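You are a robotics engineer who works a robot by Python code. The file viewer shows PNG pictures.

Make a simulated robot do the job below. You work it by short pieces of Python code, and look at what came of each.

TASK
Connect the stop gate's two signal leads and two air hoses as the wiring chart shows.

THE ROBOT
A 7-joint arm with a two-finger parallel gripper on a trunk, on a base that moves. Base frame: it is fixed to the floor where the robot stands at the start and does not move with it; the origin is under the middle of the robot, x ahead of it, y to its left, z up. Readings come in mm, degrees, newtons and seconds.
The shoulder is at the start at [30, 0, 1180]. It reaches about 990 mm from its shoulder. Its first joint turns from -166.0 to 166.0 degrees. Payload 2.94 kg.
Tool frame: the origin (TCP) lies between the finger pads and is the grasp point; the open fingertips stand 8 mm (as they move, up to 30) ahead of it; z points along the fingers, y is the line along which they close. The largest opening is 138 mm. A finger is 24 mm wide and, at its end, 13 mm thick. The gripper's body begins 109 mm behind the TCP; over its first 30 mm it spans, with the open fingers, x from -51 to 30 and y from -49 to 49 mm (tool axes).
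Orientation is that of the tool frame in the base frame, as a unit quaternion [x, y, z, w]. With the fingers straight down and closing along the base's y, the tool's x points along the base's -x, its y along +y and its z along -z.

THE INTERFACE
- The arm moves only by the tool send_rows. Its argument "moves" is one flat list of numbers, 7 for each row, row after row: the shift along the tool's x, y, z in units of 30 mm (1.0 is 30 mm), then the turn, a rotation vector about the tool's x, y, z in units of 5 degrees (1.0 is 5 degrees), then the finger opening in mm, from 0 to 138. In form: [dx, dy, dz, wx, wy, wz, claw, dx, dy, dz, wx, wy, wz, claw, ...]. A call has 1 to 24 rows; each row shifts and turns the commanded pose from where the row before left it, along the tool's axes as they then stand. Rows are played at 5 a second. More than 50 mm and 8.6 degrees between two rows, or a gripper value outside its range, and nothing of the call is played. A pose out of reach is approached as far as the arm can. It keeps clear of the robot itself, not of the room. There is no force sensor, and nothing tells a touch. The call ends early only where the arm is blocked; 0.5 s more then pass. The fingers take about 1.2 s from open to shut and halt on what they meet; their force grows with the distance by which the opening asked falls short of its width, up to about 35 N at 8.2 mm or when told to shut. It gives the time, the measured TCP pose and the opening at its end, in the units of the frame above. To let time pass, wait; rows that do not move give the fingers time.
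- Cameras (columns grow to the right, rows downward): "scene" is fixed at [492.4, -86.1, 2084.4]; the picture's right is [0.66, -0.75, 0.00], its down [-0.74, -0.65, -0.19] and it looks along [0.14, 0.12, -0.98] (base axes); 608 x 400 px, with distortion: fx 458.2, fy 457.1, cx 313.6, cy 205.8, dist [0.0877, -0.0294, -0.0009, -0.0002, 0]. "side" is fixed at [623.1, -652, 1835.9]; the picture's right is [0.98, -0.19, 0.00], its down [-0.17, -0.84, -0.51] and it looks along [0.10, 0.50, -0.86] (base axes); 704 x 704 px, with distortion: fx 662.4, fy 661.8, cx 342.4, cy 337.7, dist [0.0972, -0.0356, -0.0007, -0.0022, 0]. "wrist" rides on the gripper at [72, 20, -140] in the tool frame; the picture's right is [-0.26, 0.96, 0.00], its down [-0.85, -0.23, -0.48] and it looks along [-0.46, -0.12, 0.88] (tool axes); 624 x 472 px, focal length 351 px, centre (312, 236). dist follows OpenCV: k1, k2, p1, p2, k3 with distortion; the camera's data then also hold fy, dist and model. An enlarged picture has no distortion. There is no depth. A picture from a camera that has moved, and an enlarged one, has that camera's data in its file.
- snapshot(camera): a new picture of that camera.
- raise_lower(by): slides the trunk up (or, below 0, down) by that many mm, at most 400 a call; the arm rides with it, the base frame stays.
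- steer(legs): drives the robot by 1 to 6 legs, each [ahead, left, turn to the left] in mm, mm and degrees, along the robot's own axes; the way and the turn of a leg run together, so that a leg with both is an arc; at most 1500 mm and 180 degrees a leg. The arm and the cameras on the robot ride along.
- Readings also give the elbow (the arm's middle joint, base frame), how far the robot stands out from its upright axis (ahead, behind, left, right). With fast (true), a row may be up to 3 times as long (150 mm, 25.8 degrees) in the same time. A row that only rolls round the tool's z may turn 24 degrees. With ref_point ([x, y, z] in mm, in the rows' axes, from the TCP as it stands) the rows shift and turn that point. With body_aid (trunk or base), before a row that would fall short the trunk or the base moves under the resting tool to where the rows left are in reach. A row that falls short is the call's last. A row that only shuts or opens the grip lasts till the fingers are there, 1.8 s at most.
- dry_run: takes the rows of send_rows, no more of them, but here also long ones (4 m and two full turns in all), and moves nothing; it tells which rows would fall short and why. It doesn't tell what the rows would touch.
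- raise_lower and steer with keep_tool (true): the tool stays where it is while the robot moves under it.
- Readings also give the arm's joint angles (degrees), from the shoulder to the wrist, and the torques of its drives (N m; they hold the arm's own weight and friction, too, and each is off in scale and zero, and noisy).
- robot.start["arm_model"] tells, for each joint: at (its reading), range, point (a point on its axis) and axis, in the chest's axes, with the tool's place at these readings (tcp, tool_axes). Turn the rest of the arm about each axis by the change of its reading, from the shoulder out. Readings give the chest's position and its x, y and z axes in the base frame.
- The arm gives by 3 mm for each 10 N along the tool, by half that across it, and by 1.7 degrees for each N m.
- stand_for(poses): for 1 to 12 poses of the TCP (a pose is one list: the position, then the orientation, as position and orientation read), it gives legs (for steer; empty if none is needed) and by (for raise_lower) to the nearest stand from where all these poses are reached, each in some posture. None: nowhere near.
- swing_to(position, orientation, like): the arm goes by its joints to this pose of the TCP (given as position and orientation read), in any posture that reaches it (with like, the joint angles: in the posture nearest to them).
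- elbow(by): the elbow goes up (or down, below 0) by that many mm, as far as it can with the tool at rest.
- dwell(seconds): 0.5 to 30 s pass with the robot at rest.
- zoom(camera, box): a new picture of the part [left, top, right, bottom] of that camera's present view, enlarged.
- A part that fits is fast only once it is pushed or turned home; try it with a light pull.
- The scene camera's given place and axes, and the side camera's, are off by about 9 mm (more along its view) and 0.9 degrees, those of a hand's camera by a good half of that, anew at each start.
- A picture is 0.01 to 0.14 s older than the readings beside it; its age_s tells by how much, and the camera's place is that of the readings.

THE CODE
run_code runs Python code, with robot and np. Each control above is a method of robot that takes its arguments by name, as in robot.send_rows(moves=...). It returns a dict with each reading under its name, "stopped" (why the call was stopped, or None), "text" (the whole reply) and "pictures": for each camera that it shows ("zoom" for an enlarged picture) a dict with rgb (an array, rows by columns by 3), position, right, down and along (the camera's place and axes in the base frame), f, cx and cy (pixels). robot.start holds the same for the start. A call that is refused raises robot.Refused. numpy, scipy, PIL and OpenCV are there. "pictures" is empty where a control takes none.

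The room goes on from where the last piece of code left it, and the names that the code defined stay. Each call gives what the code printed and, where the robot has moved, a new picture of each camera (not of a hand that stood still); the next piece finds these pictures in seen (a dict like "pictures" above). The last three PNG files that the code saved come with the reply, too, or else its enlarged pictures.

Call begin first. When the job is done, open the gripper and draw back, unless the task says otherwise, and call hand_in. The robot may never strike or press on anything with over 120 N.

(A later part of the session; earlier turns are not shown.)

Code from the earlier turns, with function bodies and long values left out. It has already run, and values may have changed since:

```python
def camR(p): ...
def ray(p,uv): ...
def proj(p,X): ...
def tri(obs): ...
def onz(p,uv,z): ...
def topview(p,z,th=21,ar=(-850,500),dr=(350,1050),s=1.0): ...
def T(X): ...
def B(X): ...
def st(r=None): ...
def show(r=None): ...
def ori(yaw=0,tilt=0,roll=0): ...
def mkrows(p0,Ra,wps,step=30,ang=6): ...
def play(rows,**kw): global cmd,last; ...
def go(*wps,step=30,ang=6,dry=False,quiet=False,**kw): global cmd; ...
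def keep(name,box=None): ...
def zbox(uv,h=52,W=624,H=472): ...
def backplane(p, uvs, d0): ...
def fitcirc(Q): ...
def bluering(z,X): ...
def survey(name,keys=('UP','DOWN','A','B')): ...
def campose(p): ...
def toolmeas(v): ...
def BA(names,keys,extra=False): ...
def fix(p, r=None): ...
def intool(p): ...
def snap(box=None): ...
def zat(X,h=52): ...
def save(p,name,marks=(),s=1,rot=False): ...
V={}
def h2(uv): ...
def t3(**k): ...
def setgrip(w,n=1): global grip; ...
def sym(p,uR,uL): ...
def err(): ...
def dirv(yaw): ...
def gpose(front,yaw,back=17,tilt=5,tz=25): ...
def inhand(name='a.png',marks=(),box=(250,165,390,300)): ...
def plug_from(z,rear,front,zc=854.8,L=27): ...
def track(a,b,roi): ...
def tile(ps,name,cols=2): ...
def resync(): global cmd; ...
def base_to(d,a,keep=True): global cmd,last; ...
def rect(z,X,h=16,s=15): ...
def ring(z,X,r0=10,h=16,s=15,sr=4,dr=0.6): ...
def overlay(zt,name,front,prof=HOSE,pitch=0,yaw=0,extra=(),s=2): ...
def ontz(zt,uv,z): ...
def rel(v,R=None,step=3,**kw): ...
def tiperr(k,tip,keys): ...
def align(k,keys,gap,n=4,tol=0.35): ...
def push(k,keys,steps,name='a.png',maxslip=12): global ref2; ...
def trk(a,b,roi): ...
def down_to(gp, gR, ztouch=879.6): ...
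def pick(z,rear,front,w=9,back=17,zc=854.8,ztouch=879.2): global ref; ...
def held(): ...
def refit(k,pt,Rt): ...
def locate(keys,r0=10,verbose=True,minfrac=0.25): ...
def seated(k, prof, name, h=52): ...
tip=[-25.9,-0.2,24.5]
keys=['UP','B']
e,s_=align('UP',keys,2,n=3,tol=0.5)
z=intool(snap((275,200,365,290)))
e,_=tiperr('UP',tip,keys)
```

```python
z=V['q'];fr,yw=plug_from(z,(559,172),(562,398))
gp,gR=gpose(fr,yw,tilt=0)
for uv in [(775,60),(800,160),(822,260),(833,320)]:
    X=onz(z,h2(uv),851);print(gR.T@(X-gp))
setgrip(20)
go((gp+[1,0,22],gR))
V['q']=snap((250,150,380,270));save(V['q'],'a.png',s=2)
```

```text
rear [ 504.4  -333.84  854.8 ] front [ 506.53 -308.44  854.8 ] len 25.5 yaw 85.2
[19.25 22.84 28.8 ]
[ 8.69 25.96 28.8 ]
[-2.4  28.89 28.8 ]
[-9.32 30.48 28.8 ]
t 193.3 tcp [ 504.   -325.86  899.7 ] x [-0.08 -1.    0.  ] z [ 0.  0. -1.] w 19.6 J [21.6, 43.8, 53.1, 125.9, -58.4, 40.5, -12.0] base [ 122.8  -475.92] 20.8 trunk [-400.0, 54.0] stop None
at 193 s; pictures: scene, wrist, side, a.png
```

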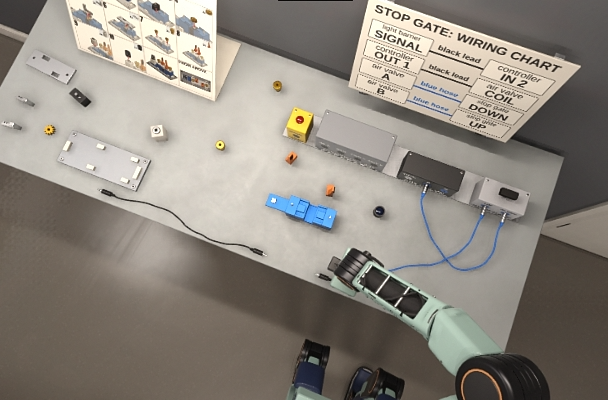

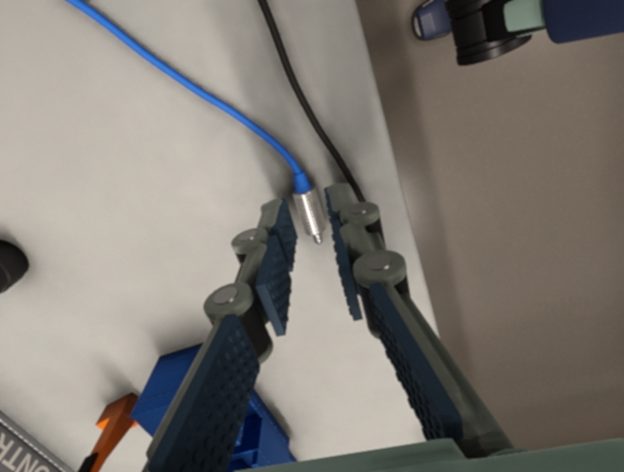

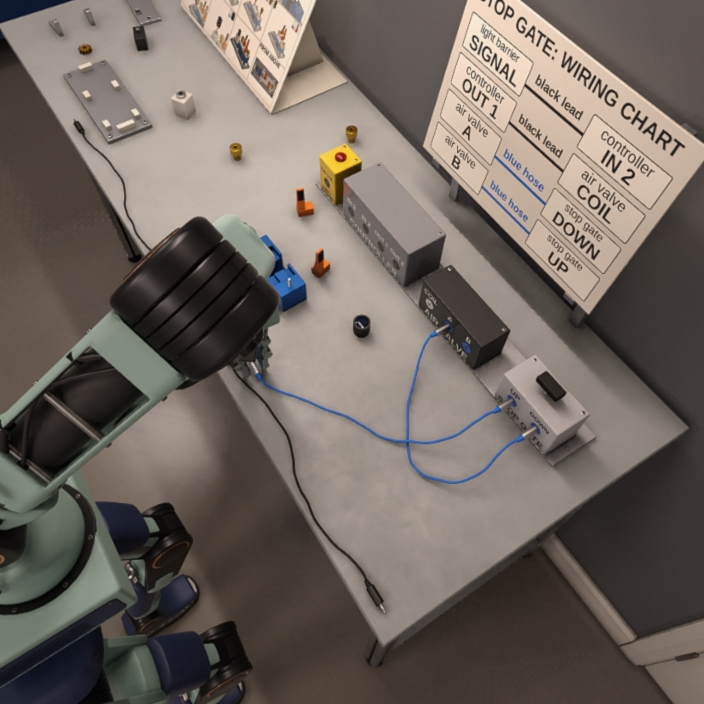

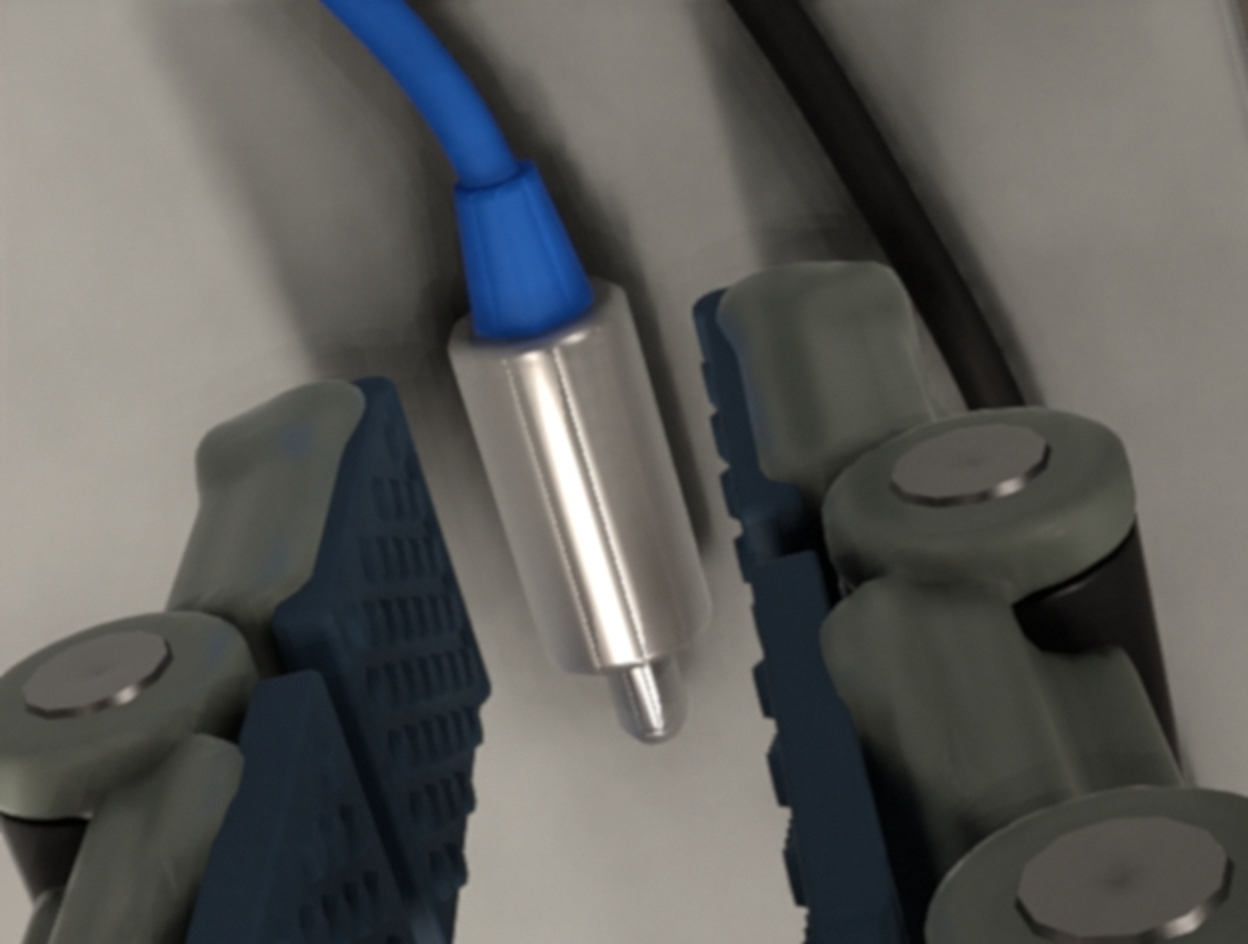

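```python
pick(V['q'],(536-13,319+3),(631-13,630+3))
V['h']=intool(snap((262,170,362,275)));overlay(V['h'],'b.png',[-17.5,0,24.0])
```

```text
rear [ 506.54 -333.63  854.8 ] front [ 508.45 -308.04  854.8 ] len 25.7 yaw 85.7
meas-cmd [-2.6   0.04 -2.73] [ 0.01 -0.04  0.11]
meas-cmd [-2.65  0.01 -2.68] [ 0.01 -0.05  0.11]
z [ 506.13 -324.77  879.12] [0.04, -9.07, 4.8, -2.62, 0.04, 0.0, -0.01]
12.8
tool [ 506.13 -324.77  879.07]
w 12.8 slip [0 1]
at 198 s; pictures: scene, wrist, side, a.png, b.png
```

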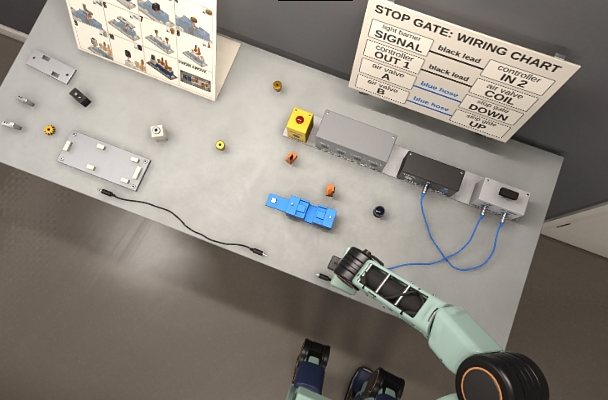

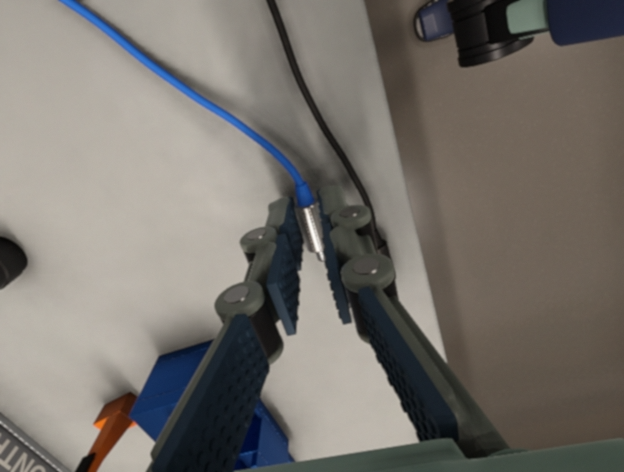

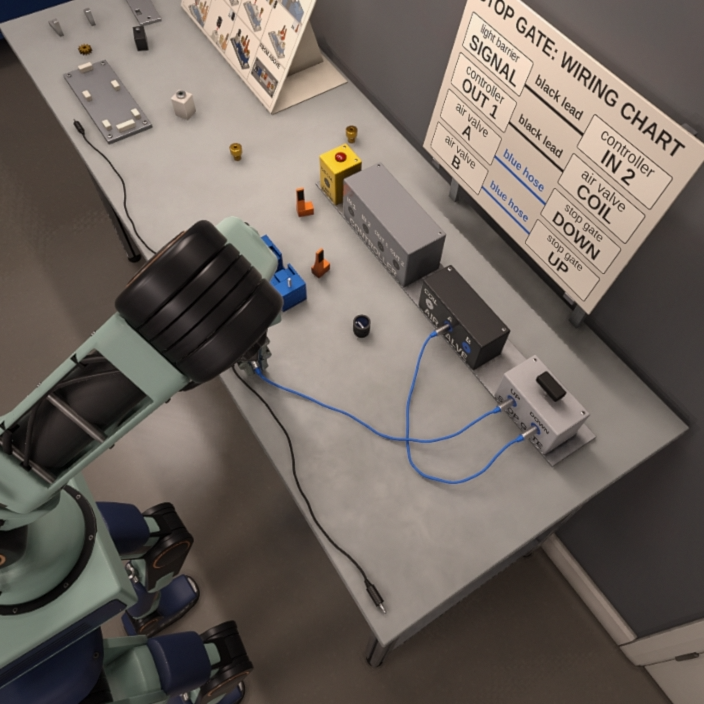

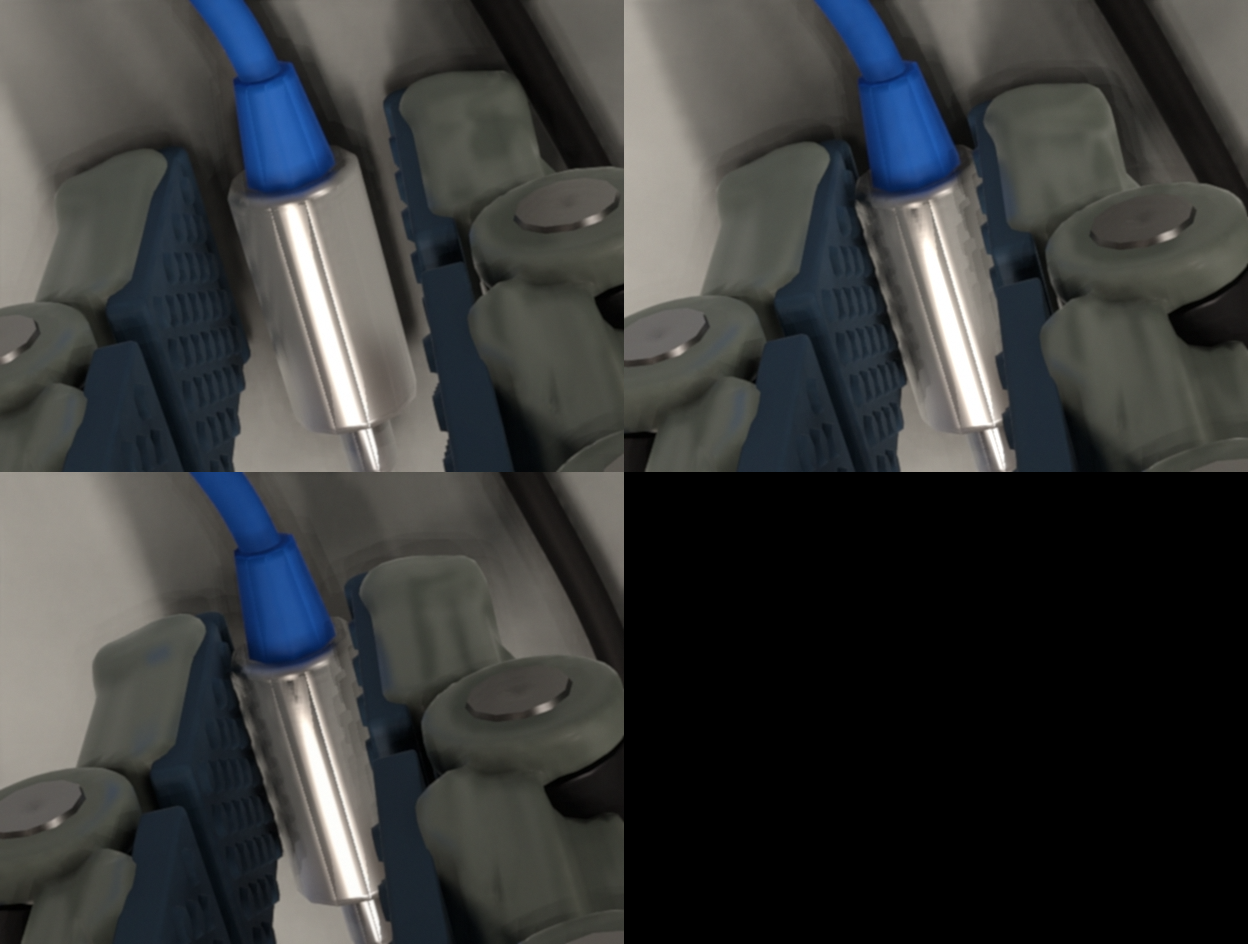

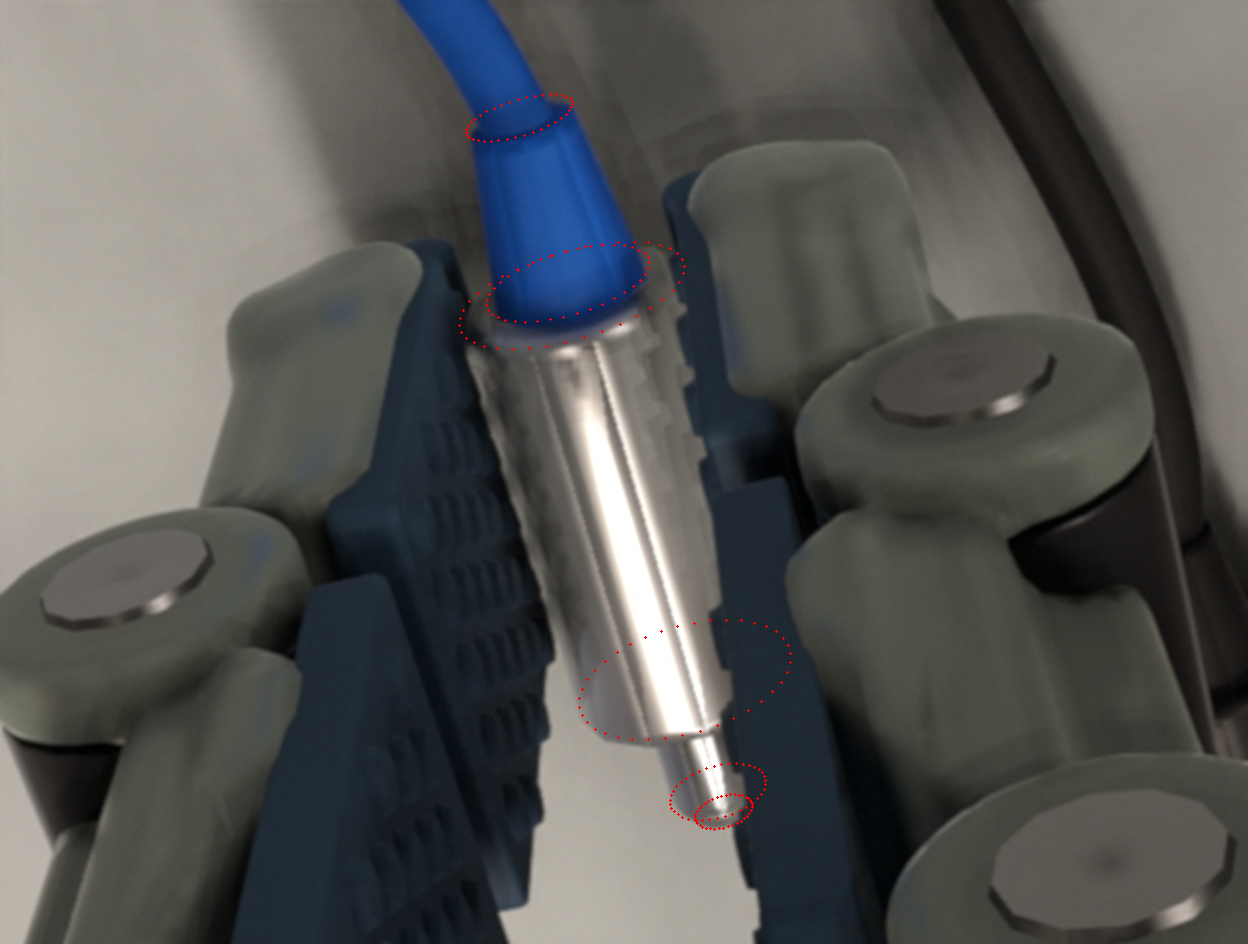

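```python
go(([525,-345,940],ori(82,0)),([600,-420,965],ori(52,0)),([680,-475,968],ori(18,0)),([745,-490.6,960],ori(0.1,0)),([757,-490.6,921],ori(0.1,0)),step=12,ang=5);held()
tip=[-26.5,0,24.0];keys=['B','A','UP','COIL']
e,_=tiperr('B',tip,keys)
```

```text
t 205.0 tcp [ 754.87 -489.64  920.2 ] x [-1.  0.  0.] z [-0. -0. -1.] w 12.8 J [22.6, 58.0, 37.6, 75.1, -37.2, 59.3, 20.7] base [ 122.8  -475.92] 20.8 trunk [-400.0, 54.0] stop None
w 12.8 boot shift px [0 1]
   B [ 0.   -0.35  0.9 ] 10.167 0.023 0.52
   A [ 0.   -0.37  0.9 ] 10.156 0.026 0.67
   UP [ 0.   -0.33  0.84] 10.046 0.033 0.66
   COIL [ 0.   -0.31  0.93] 10.235 0.043 0.98
tcp [ 755.46 -489.08  919.02] cmd [ 757.  -490.6  921. ] socket-tip [25.86 -1.4  -0.86]
at 205 s; pictures: scene, wrist, side, 607_zoom.png, 608_zoom.png, 609_zoom.png
```

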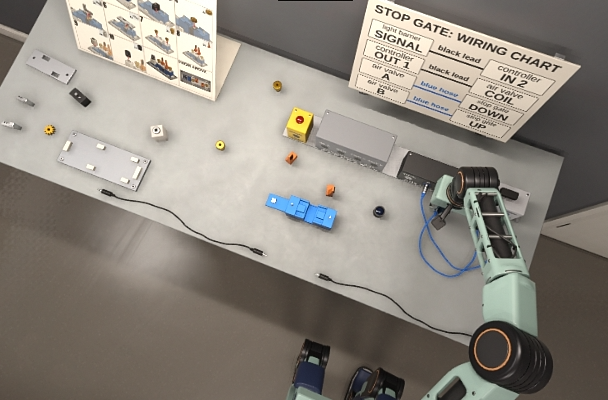

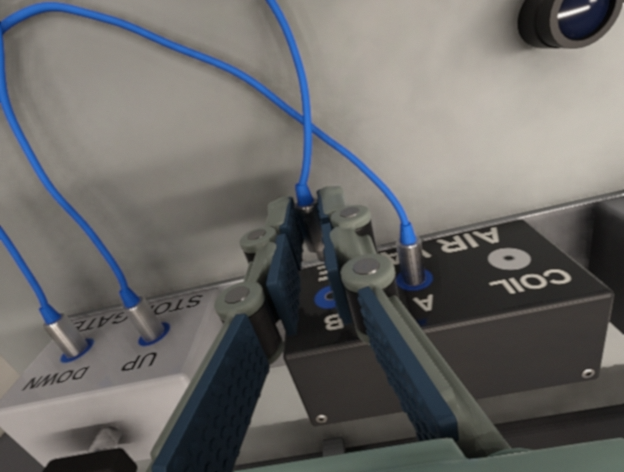

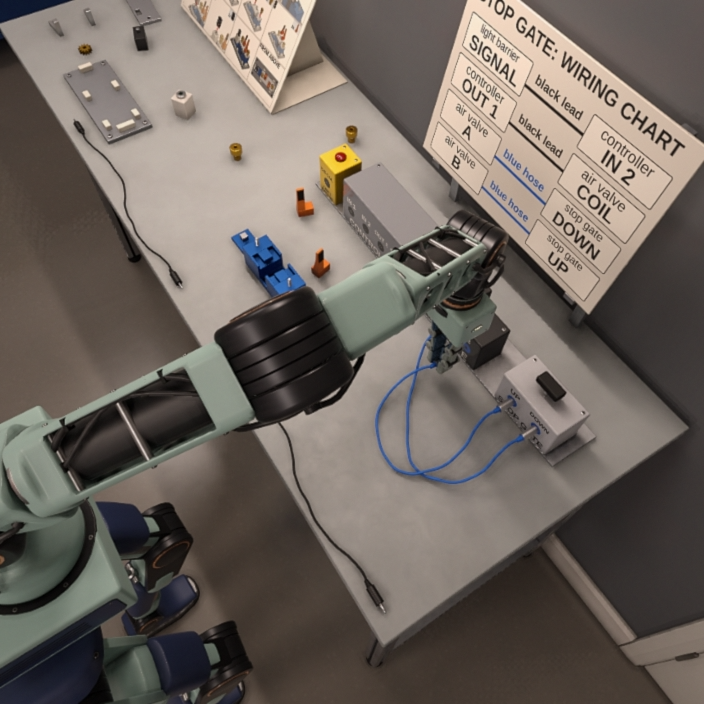

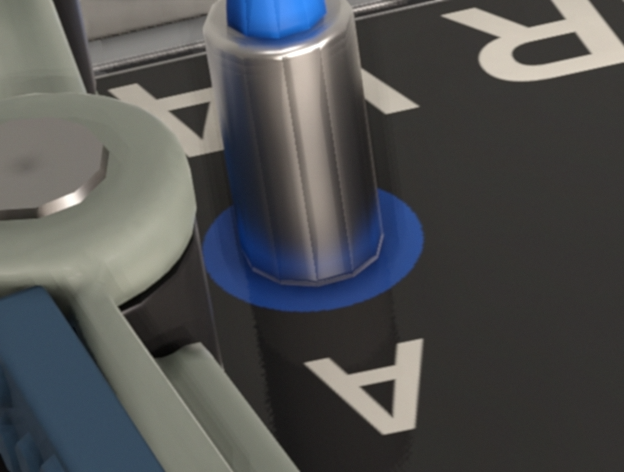

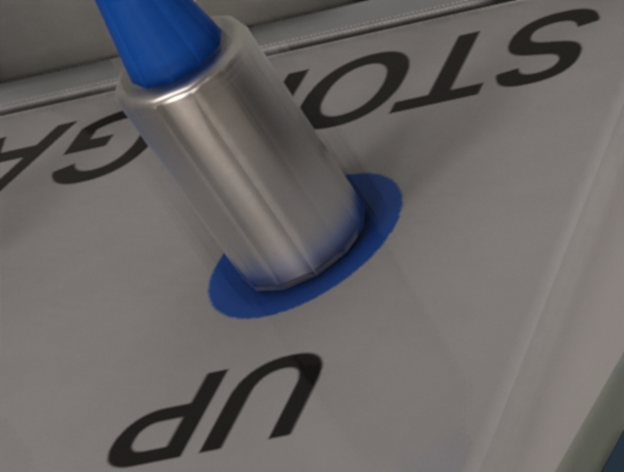

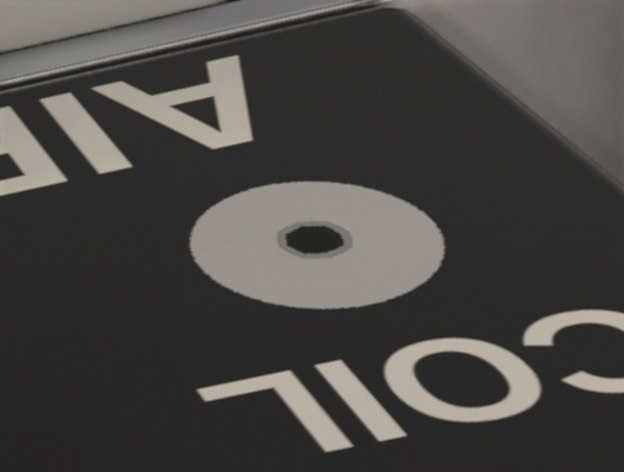

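```python
keys=['B','UP','COIL']
rel(e-[10,0,0],step=8)
e,s_=align('B',keys,2,n=3,tol=0.5)
z=intool(snap((275,200,365,290)));overlay(z,'c.png',[-17.6,0,24.0],extra=[(s_,10),(s_,3.4)])
if np.abs(e[1:]).max()<0.8:
    push('B',keys,[2.5,2,2,2],name='b.png')
    e,_=tiperr('B',tip,keys)
    if e[0]<-2.3:
        print(setgrip(6,2));push('B',keys,[2,2,2,2,2,1.5],maxslip=5)
```

```text
B [ 0.   -0.17 -0.56] 10.211 0.021 0.48
   UP [ 0.   -0.67 -0.6 ] 10.096 0.032 0.66
   COIL [ 0.    0.38 -0.54] 10.291 0.048 0.99
tcp [ 770.81 -490.88  918.04] cmd [ 772.86 -492.    920.14] socket-tip [10.5   0.37  0.13]
   B [ 0.   -0.58 -0.9 ] 10.218 0.021 0.42
   UP [ 0.  -1.4 -1. ] 10.131 0.038 0.68
   COIL [ 0.    0.17 -0.83] 10.308 0.048 1.0
tcp [ 779.85 -491.28  917.82] cmd [ 780.51 -491.67  920.26] socket-tip [1.45 0.8  0.33]
   B [0.   0.22 0.24] 10.169 0.024 0.48
   UP [ 0.   -0.19  0.13] 10.093 0.036 0.66
   COIL [0.   0.6  0.31] 10.264 0.047 0.99
tcp [ 778.18 -490.2   917.42] cmd [ 780.02 -490.95  920.56] socket-tip [ 3.12 -0.29  0.73]
   B [ 0.   -0.57 -1.6 ] 10.22 0.021 0.44
   UP [ 0.   -1.73 -1.77] 10.156 0.037 0.66
   COIL [ 0.    0.49 -1.49] 10.325 0.048 0.98
tcp [ 779.66 -491.35  918.68] cmd [ 781.02 -491.21  921.21] socket-tip [ 1.57  0.88 -0.6 ]
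at 208 s; pictures: scene, wrist, side, c.png
```

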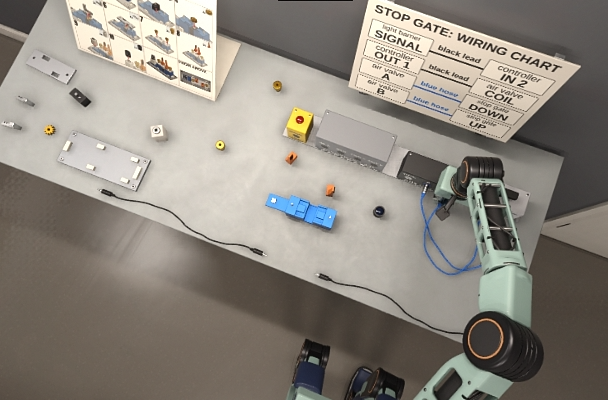

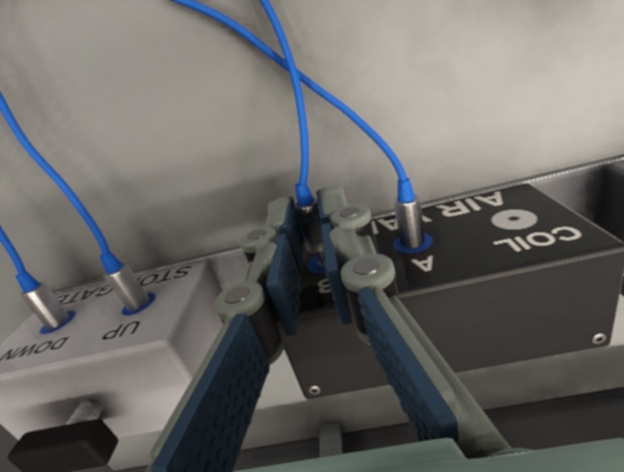

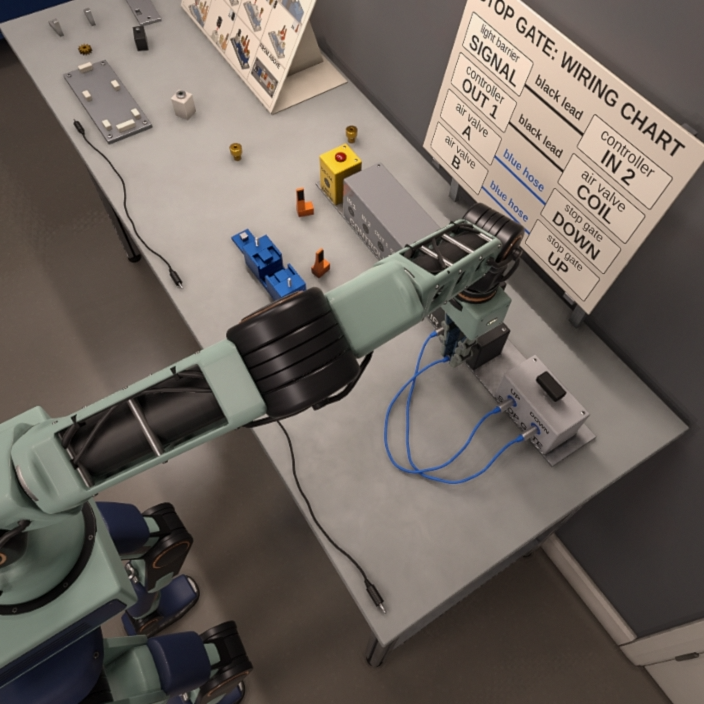

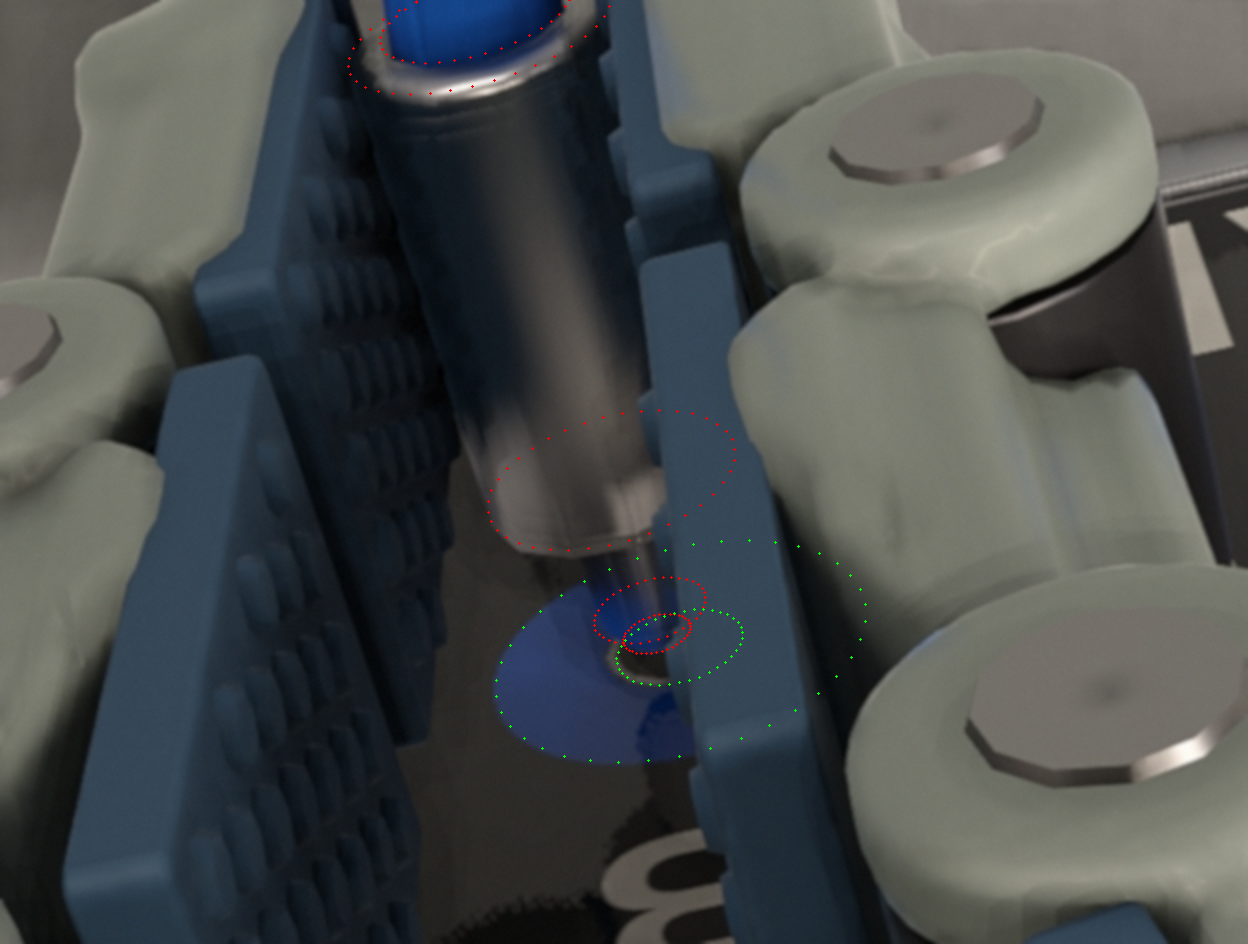

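```python
rel([0.3,0.65,-0.4]);e,s_=tiperr('B',tip,keys)
if np.abs(e[1:]).max()<0.8:
    push('B',keys,[2,2,2,2],name='b.png')
    e,_=tiperr('B',tip,keys)
    if e[0]<-2.3:
        print(setgrip(6,2));push('B',keys,[2,2,2,2,2,1.5],maxslip=5)
```

```text
B [ 0.   -0.79 -1.72] 10.232 0.025 0.45
   UP [ 0.   -2.09 -1.81] 10.169 0.04 0.7
   COIL [ 0.    0.34 -1.68] 10.333 0.043 0.97
tcp [ 779.56 -490.92  918.51] cmd [ 781.32 -490.56  920.81] socket-tip [ 1.71  0.46 -0.4 ]
cmd [ 783.32 -490.56  920.81] tcp [ 781.23 -490.73  918.78] socket-tip [ 0.05  0.24 -0.65] slip px [0 0] w 12.8 tq [-0.57, -14.23, 4.46, -5.5, 0.05, 0.04, -0.03]
cmd [ 785.32 -490.56  920.81] tcp [ 782.46 -490.63  918.05] socket-tip [-1.16  0.15  0.1 ] slip px [-1  2] w 12.8 tq [-0.68, -14.55, 4.38, -5.88, -0.07, -0.24, -0.01]
cmd [ 787.32 -490.56  920.81] tcp [ 783.98 -490.61  918.13] socket-tip [-2.62  0.12  0.08] slip px [0 2] w 12.8 tq [-0.25, -15.52, 4.7, -5.89, -0.35, -0.84, 0.04]
cmd [ 789.32 -490.56  920.81] tcp [ 785.1  -490.62  918.2 ] socket-tip [-3.7   0.13  0.06] slip px [0 2] w 12.8 tq [-0.97, -15.04, 5.02, -7.06, -0.41, -1.18, -0.05]
   B [ 0.   -0.72 -1.04] 10.312 0.031 0.37
   UP [ 0.   -1.88 -1.24] 10.151 0.035 0.66
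   COIL [ 0.    0.04 -0.87] 10.313 0.047 1.0
tcp [ 785.1  -490.65  918.21] cmd [ 789.32 -490.56  920.81] socket-tip [-3.69  0.15  0.05]
12.8
cmd [ 791.32 -490.56  920.81] tcp [ 785.92 -490.51  918.12] socket-tip [-4.53  0.05  0.13] slip px [0 0] w 12.8 tq [-2.83, -15.23, 5.73, -7.62, -0.05, -2.03, -0.12]
cmd [ 793.32 -490.56  920.81] tcp [ 786.82 -490.57  918.2 ] socket-tip [-5.33  0.05  0.15] slip px [0 0] w 12.8 tq [-2.35, -15.54, 5.61, -8.2, -0.41, -2.6, -0.07]
cmd [ 795.32 -490.56  920.81] tcp [ 787.53 -490.53  918.23] socket-tip [-5.99  0.03  0.19] slip px [0 0] w 12.8 tq [-2.68, -16.01, 5.86, -9.02, -0.59, -3.15, -0.08]
cmd [ 797.32 -490.56  920.81] tcp [ 790.9 -490.6  918.1] socket-tip [-9.38  0.07  0.29] slip px [ 0 -1] w 12.8 tq [-2.24, -15.77, 5.56, -8.24, -0.57, -2.34, -0.06]
cmd [ 799.32 -490.56  920.81] tcp [ 791.23 -490.57  918.1 ] socket-tip [-9.7   0.06  0.31] slip px [ 0 -1] w 12.8 tq [-2.4, -16.46, 5.79, -9.34, -0.74, -3.41, -0.06]
cmd [ 800.82 -490.56  920.81] tcp [ 791.63 -490.51  917.9 ] socket-tip [-10.04   0.03   0.57] slip px [ 0 -3] w 12.8 tq [-1.49, -16.86, 5.89, -10.04, -1.21, -3.84, -0.03]
at 215 s; pictures: scene, wrist, side, b.png, a.png
```

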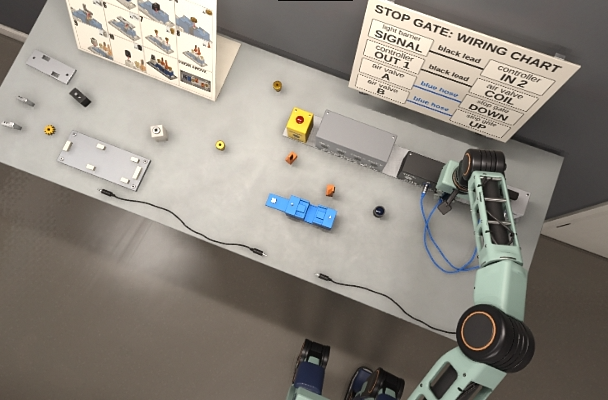

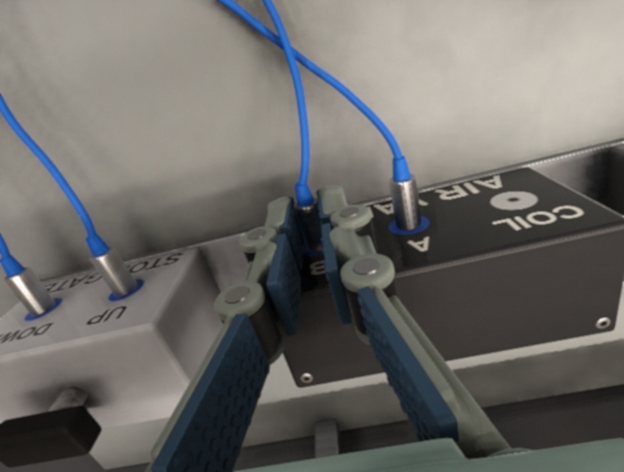

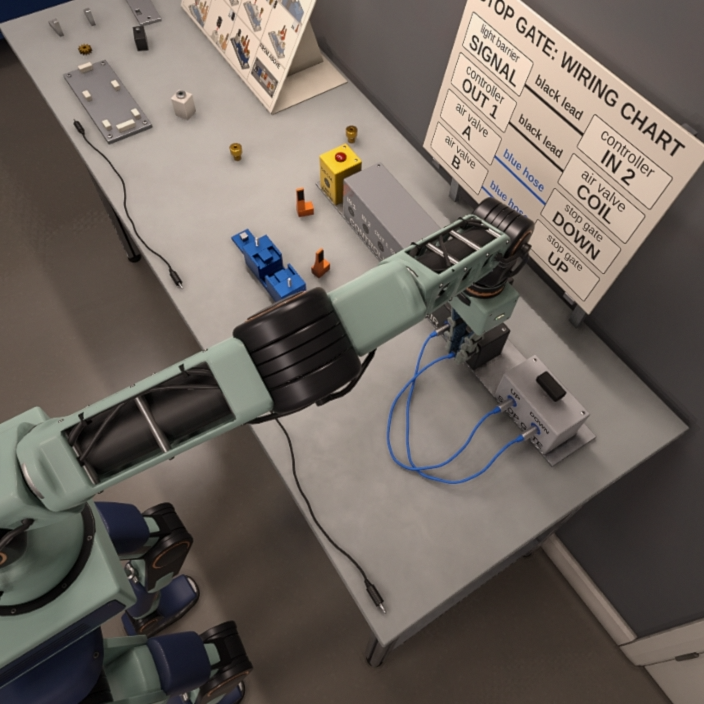

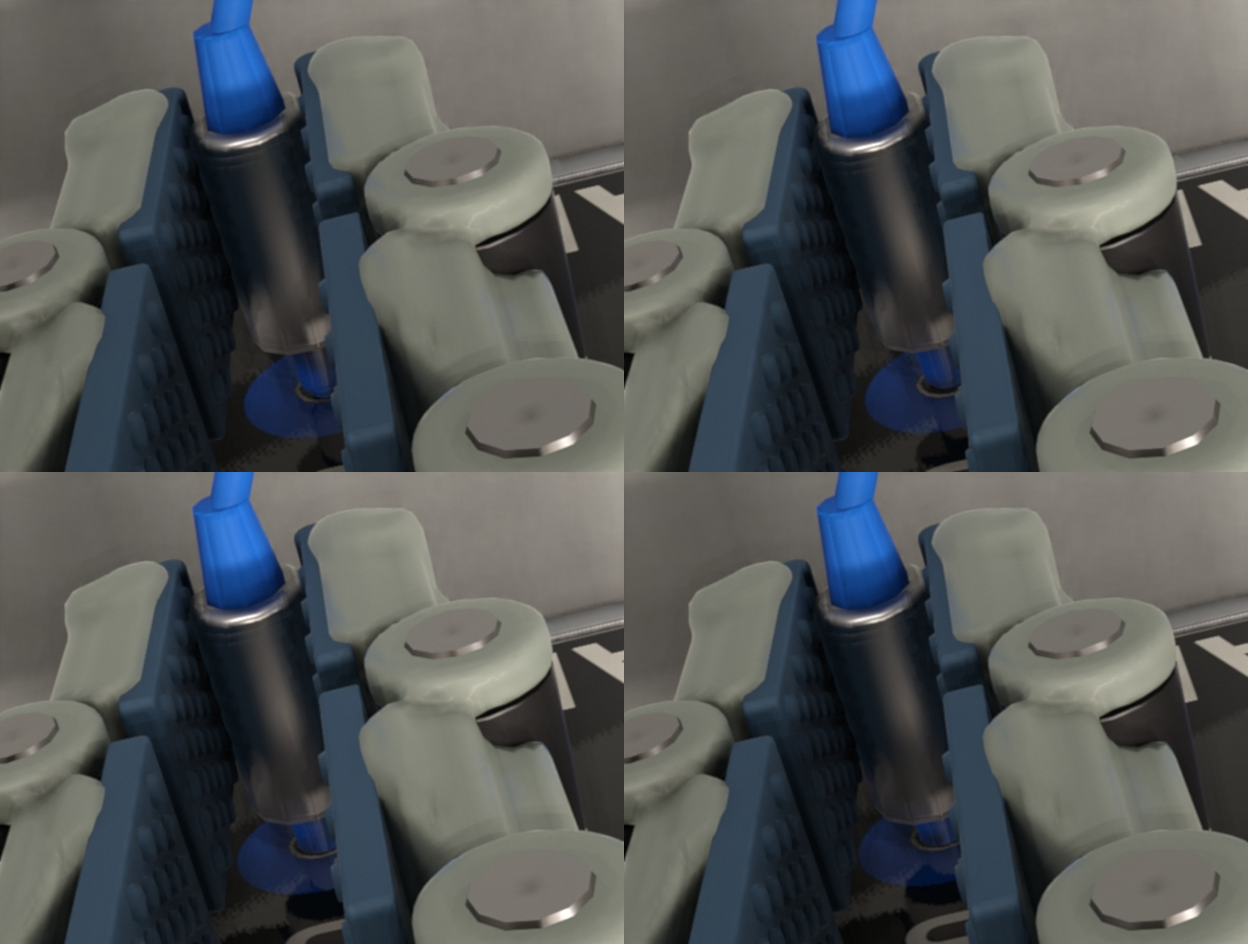

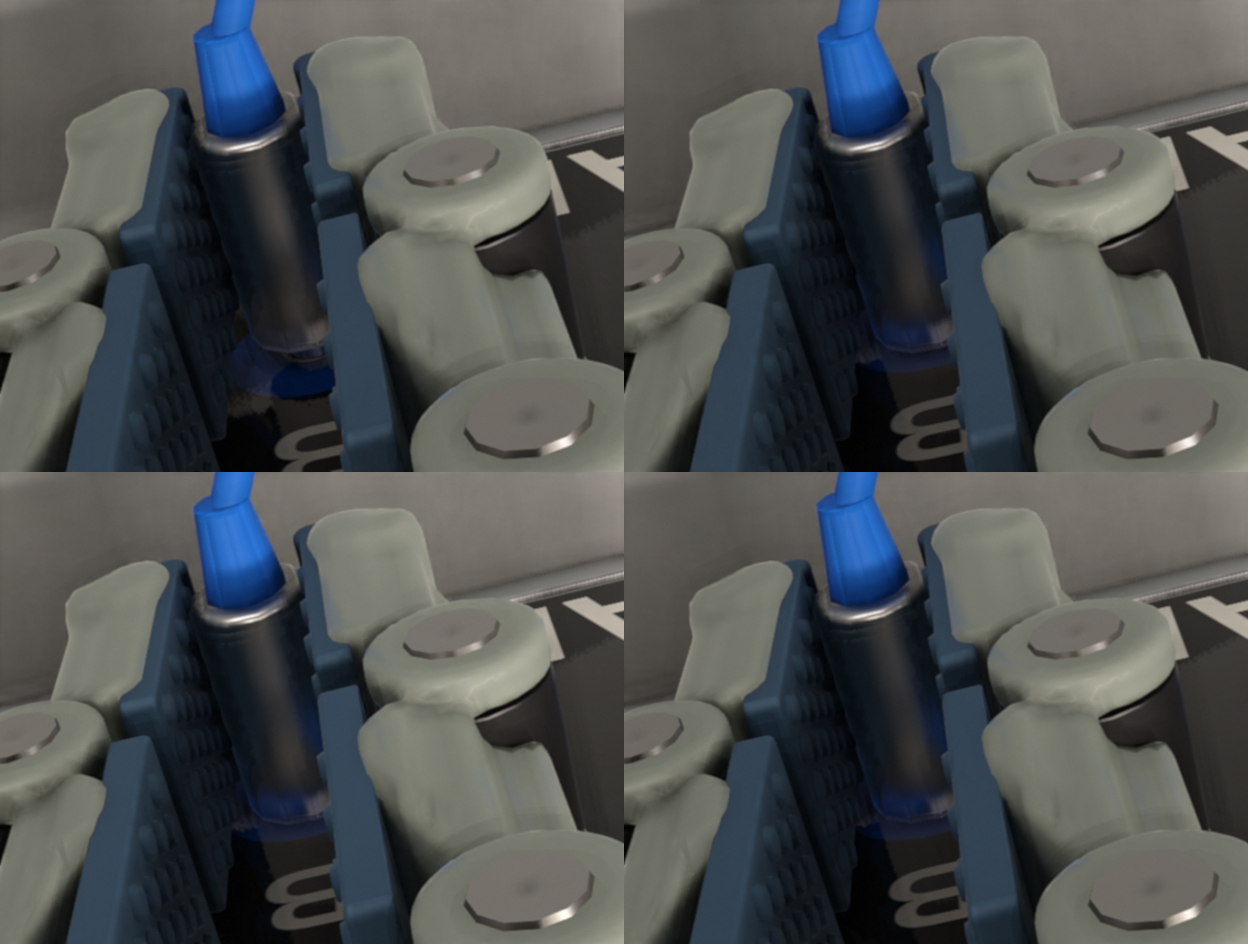

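```python
push('B',keys,[-8,-3,3],maxslip=30,name='c.png')
setgrip(24,2)
rel([-5,0,0]);rel([-8,0,65],step=12);setgrip(60)
go(([700,-400,1020],ori(0,0)))
base_to(120,-200)
go(([700,-214,1000],ori(0,0)))
V['j2a']=zat([705,-214,880],75);save(V['j2a'],'a.png',s=2)
go(([705,-200,1000],ori(-75,0)))
V['j2b']=zat([705,-214,880],75);save(V['j2b'],'b.png',s=2)
```

```text
cmd [ 792.82 -490.56  920.81] tcp [ 791.47 -490.59  917.31] socket-tip [-10.2    0.02   0.81] slip px [ 0 -1] w 12.8 tq [0.18, -15.78, 5.25, -5.9, 0.18, -0.15, 0.04]
cmd [ 789.82 -490.56  920.81] tcp [ 791.24 -490.53  917.28] socket-tip [-10.19   0.02   0.59] slip px [ 0 -1] w 12.8 tq [-0.59, -15.12, 4.79, -3.61, 1.1, 1.44, 0.02]
cmd [ 792.82 -490.56  920.81] tcp [ 791.42 -490.55  917.42] socket-tip [-10.19   0.03   0.65] slip px [ 0 -1] w 12.8 tq [-1.8, -15.29, 5.24, -5.28, 0.78, 0.1, -0.06]
t 222.6 tcp [ 698.86 -400.87 1018.2 ] x [-1.    0.   -0.01] z [ 0.01 -0.01 -1.  ] w 59.5 J [19.4, 42.7, 41.8, 86.7, -31.0, 62.3, 29.4] base [ 122.8  -475.92] 20.8 trunk [-400.0, 54.0] stop None
t 228.4 tcp [ 698.72 -405.96 1018.3 ] x [-1.  0. -0.] z [ 0. -0. -1.] w 59.5 J [43.7, 47.1, 39.9, 77.7, -31.1, 66.0, -0.4] base [ 116.26 -205.83] 20.9 trunk [-399.0, 54.0] stop None
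t 230.3 tcp [ 699.25 -214.    999.2 ] x [-1.    0.   -0.01] z [ 0.01 -0.01 -1.  ] w 59.5 J [26.9, 43.6, 39.6, 87.8, -30.9, 59.7, 20.7] base [ 116.19 -206.02] 20.9 trunk [-399.0, 54.0] stop None
t 233.2 tcp [ 704.4  -200.88 1000.8 ] x [-0.25  0.97  0.  ] z [ 0.  0. -1.] w 59.5 J [15.1, 40.2, 23.4, 86.2, -17.6, 57.2, 88.1] base [ 116.22 -205.93] 20.9 trunk [-399.0, 54.0] stop None
at 233 s; pictures: scene, wrist, side, c.png, a.png, b.png
```

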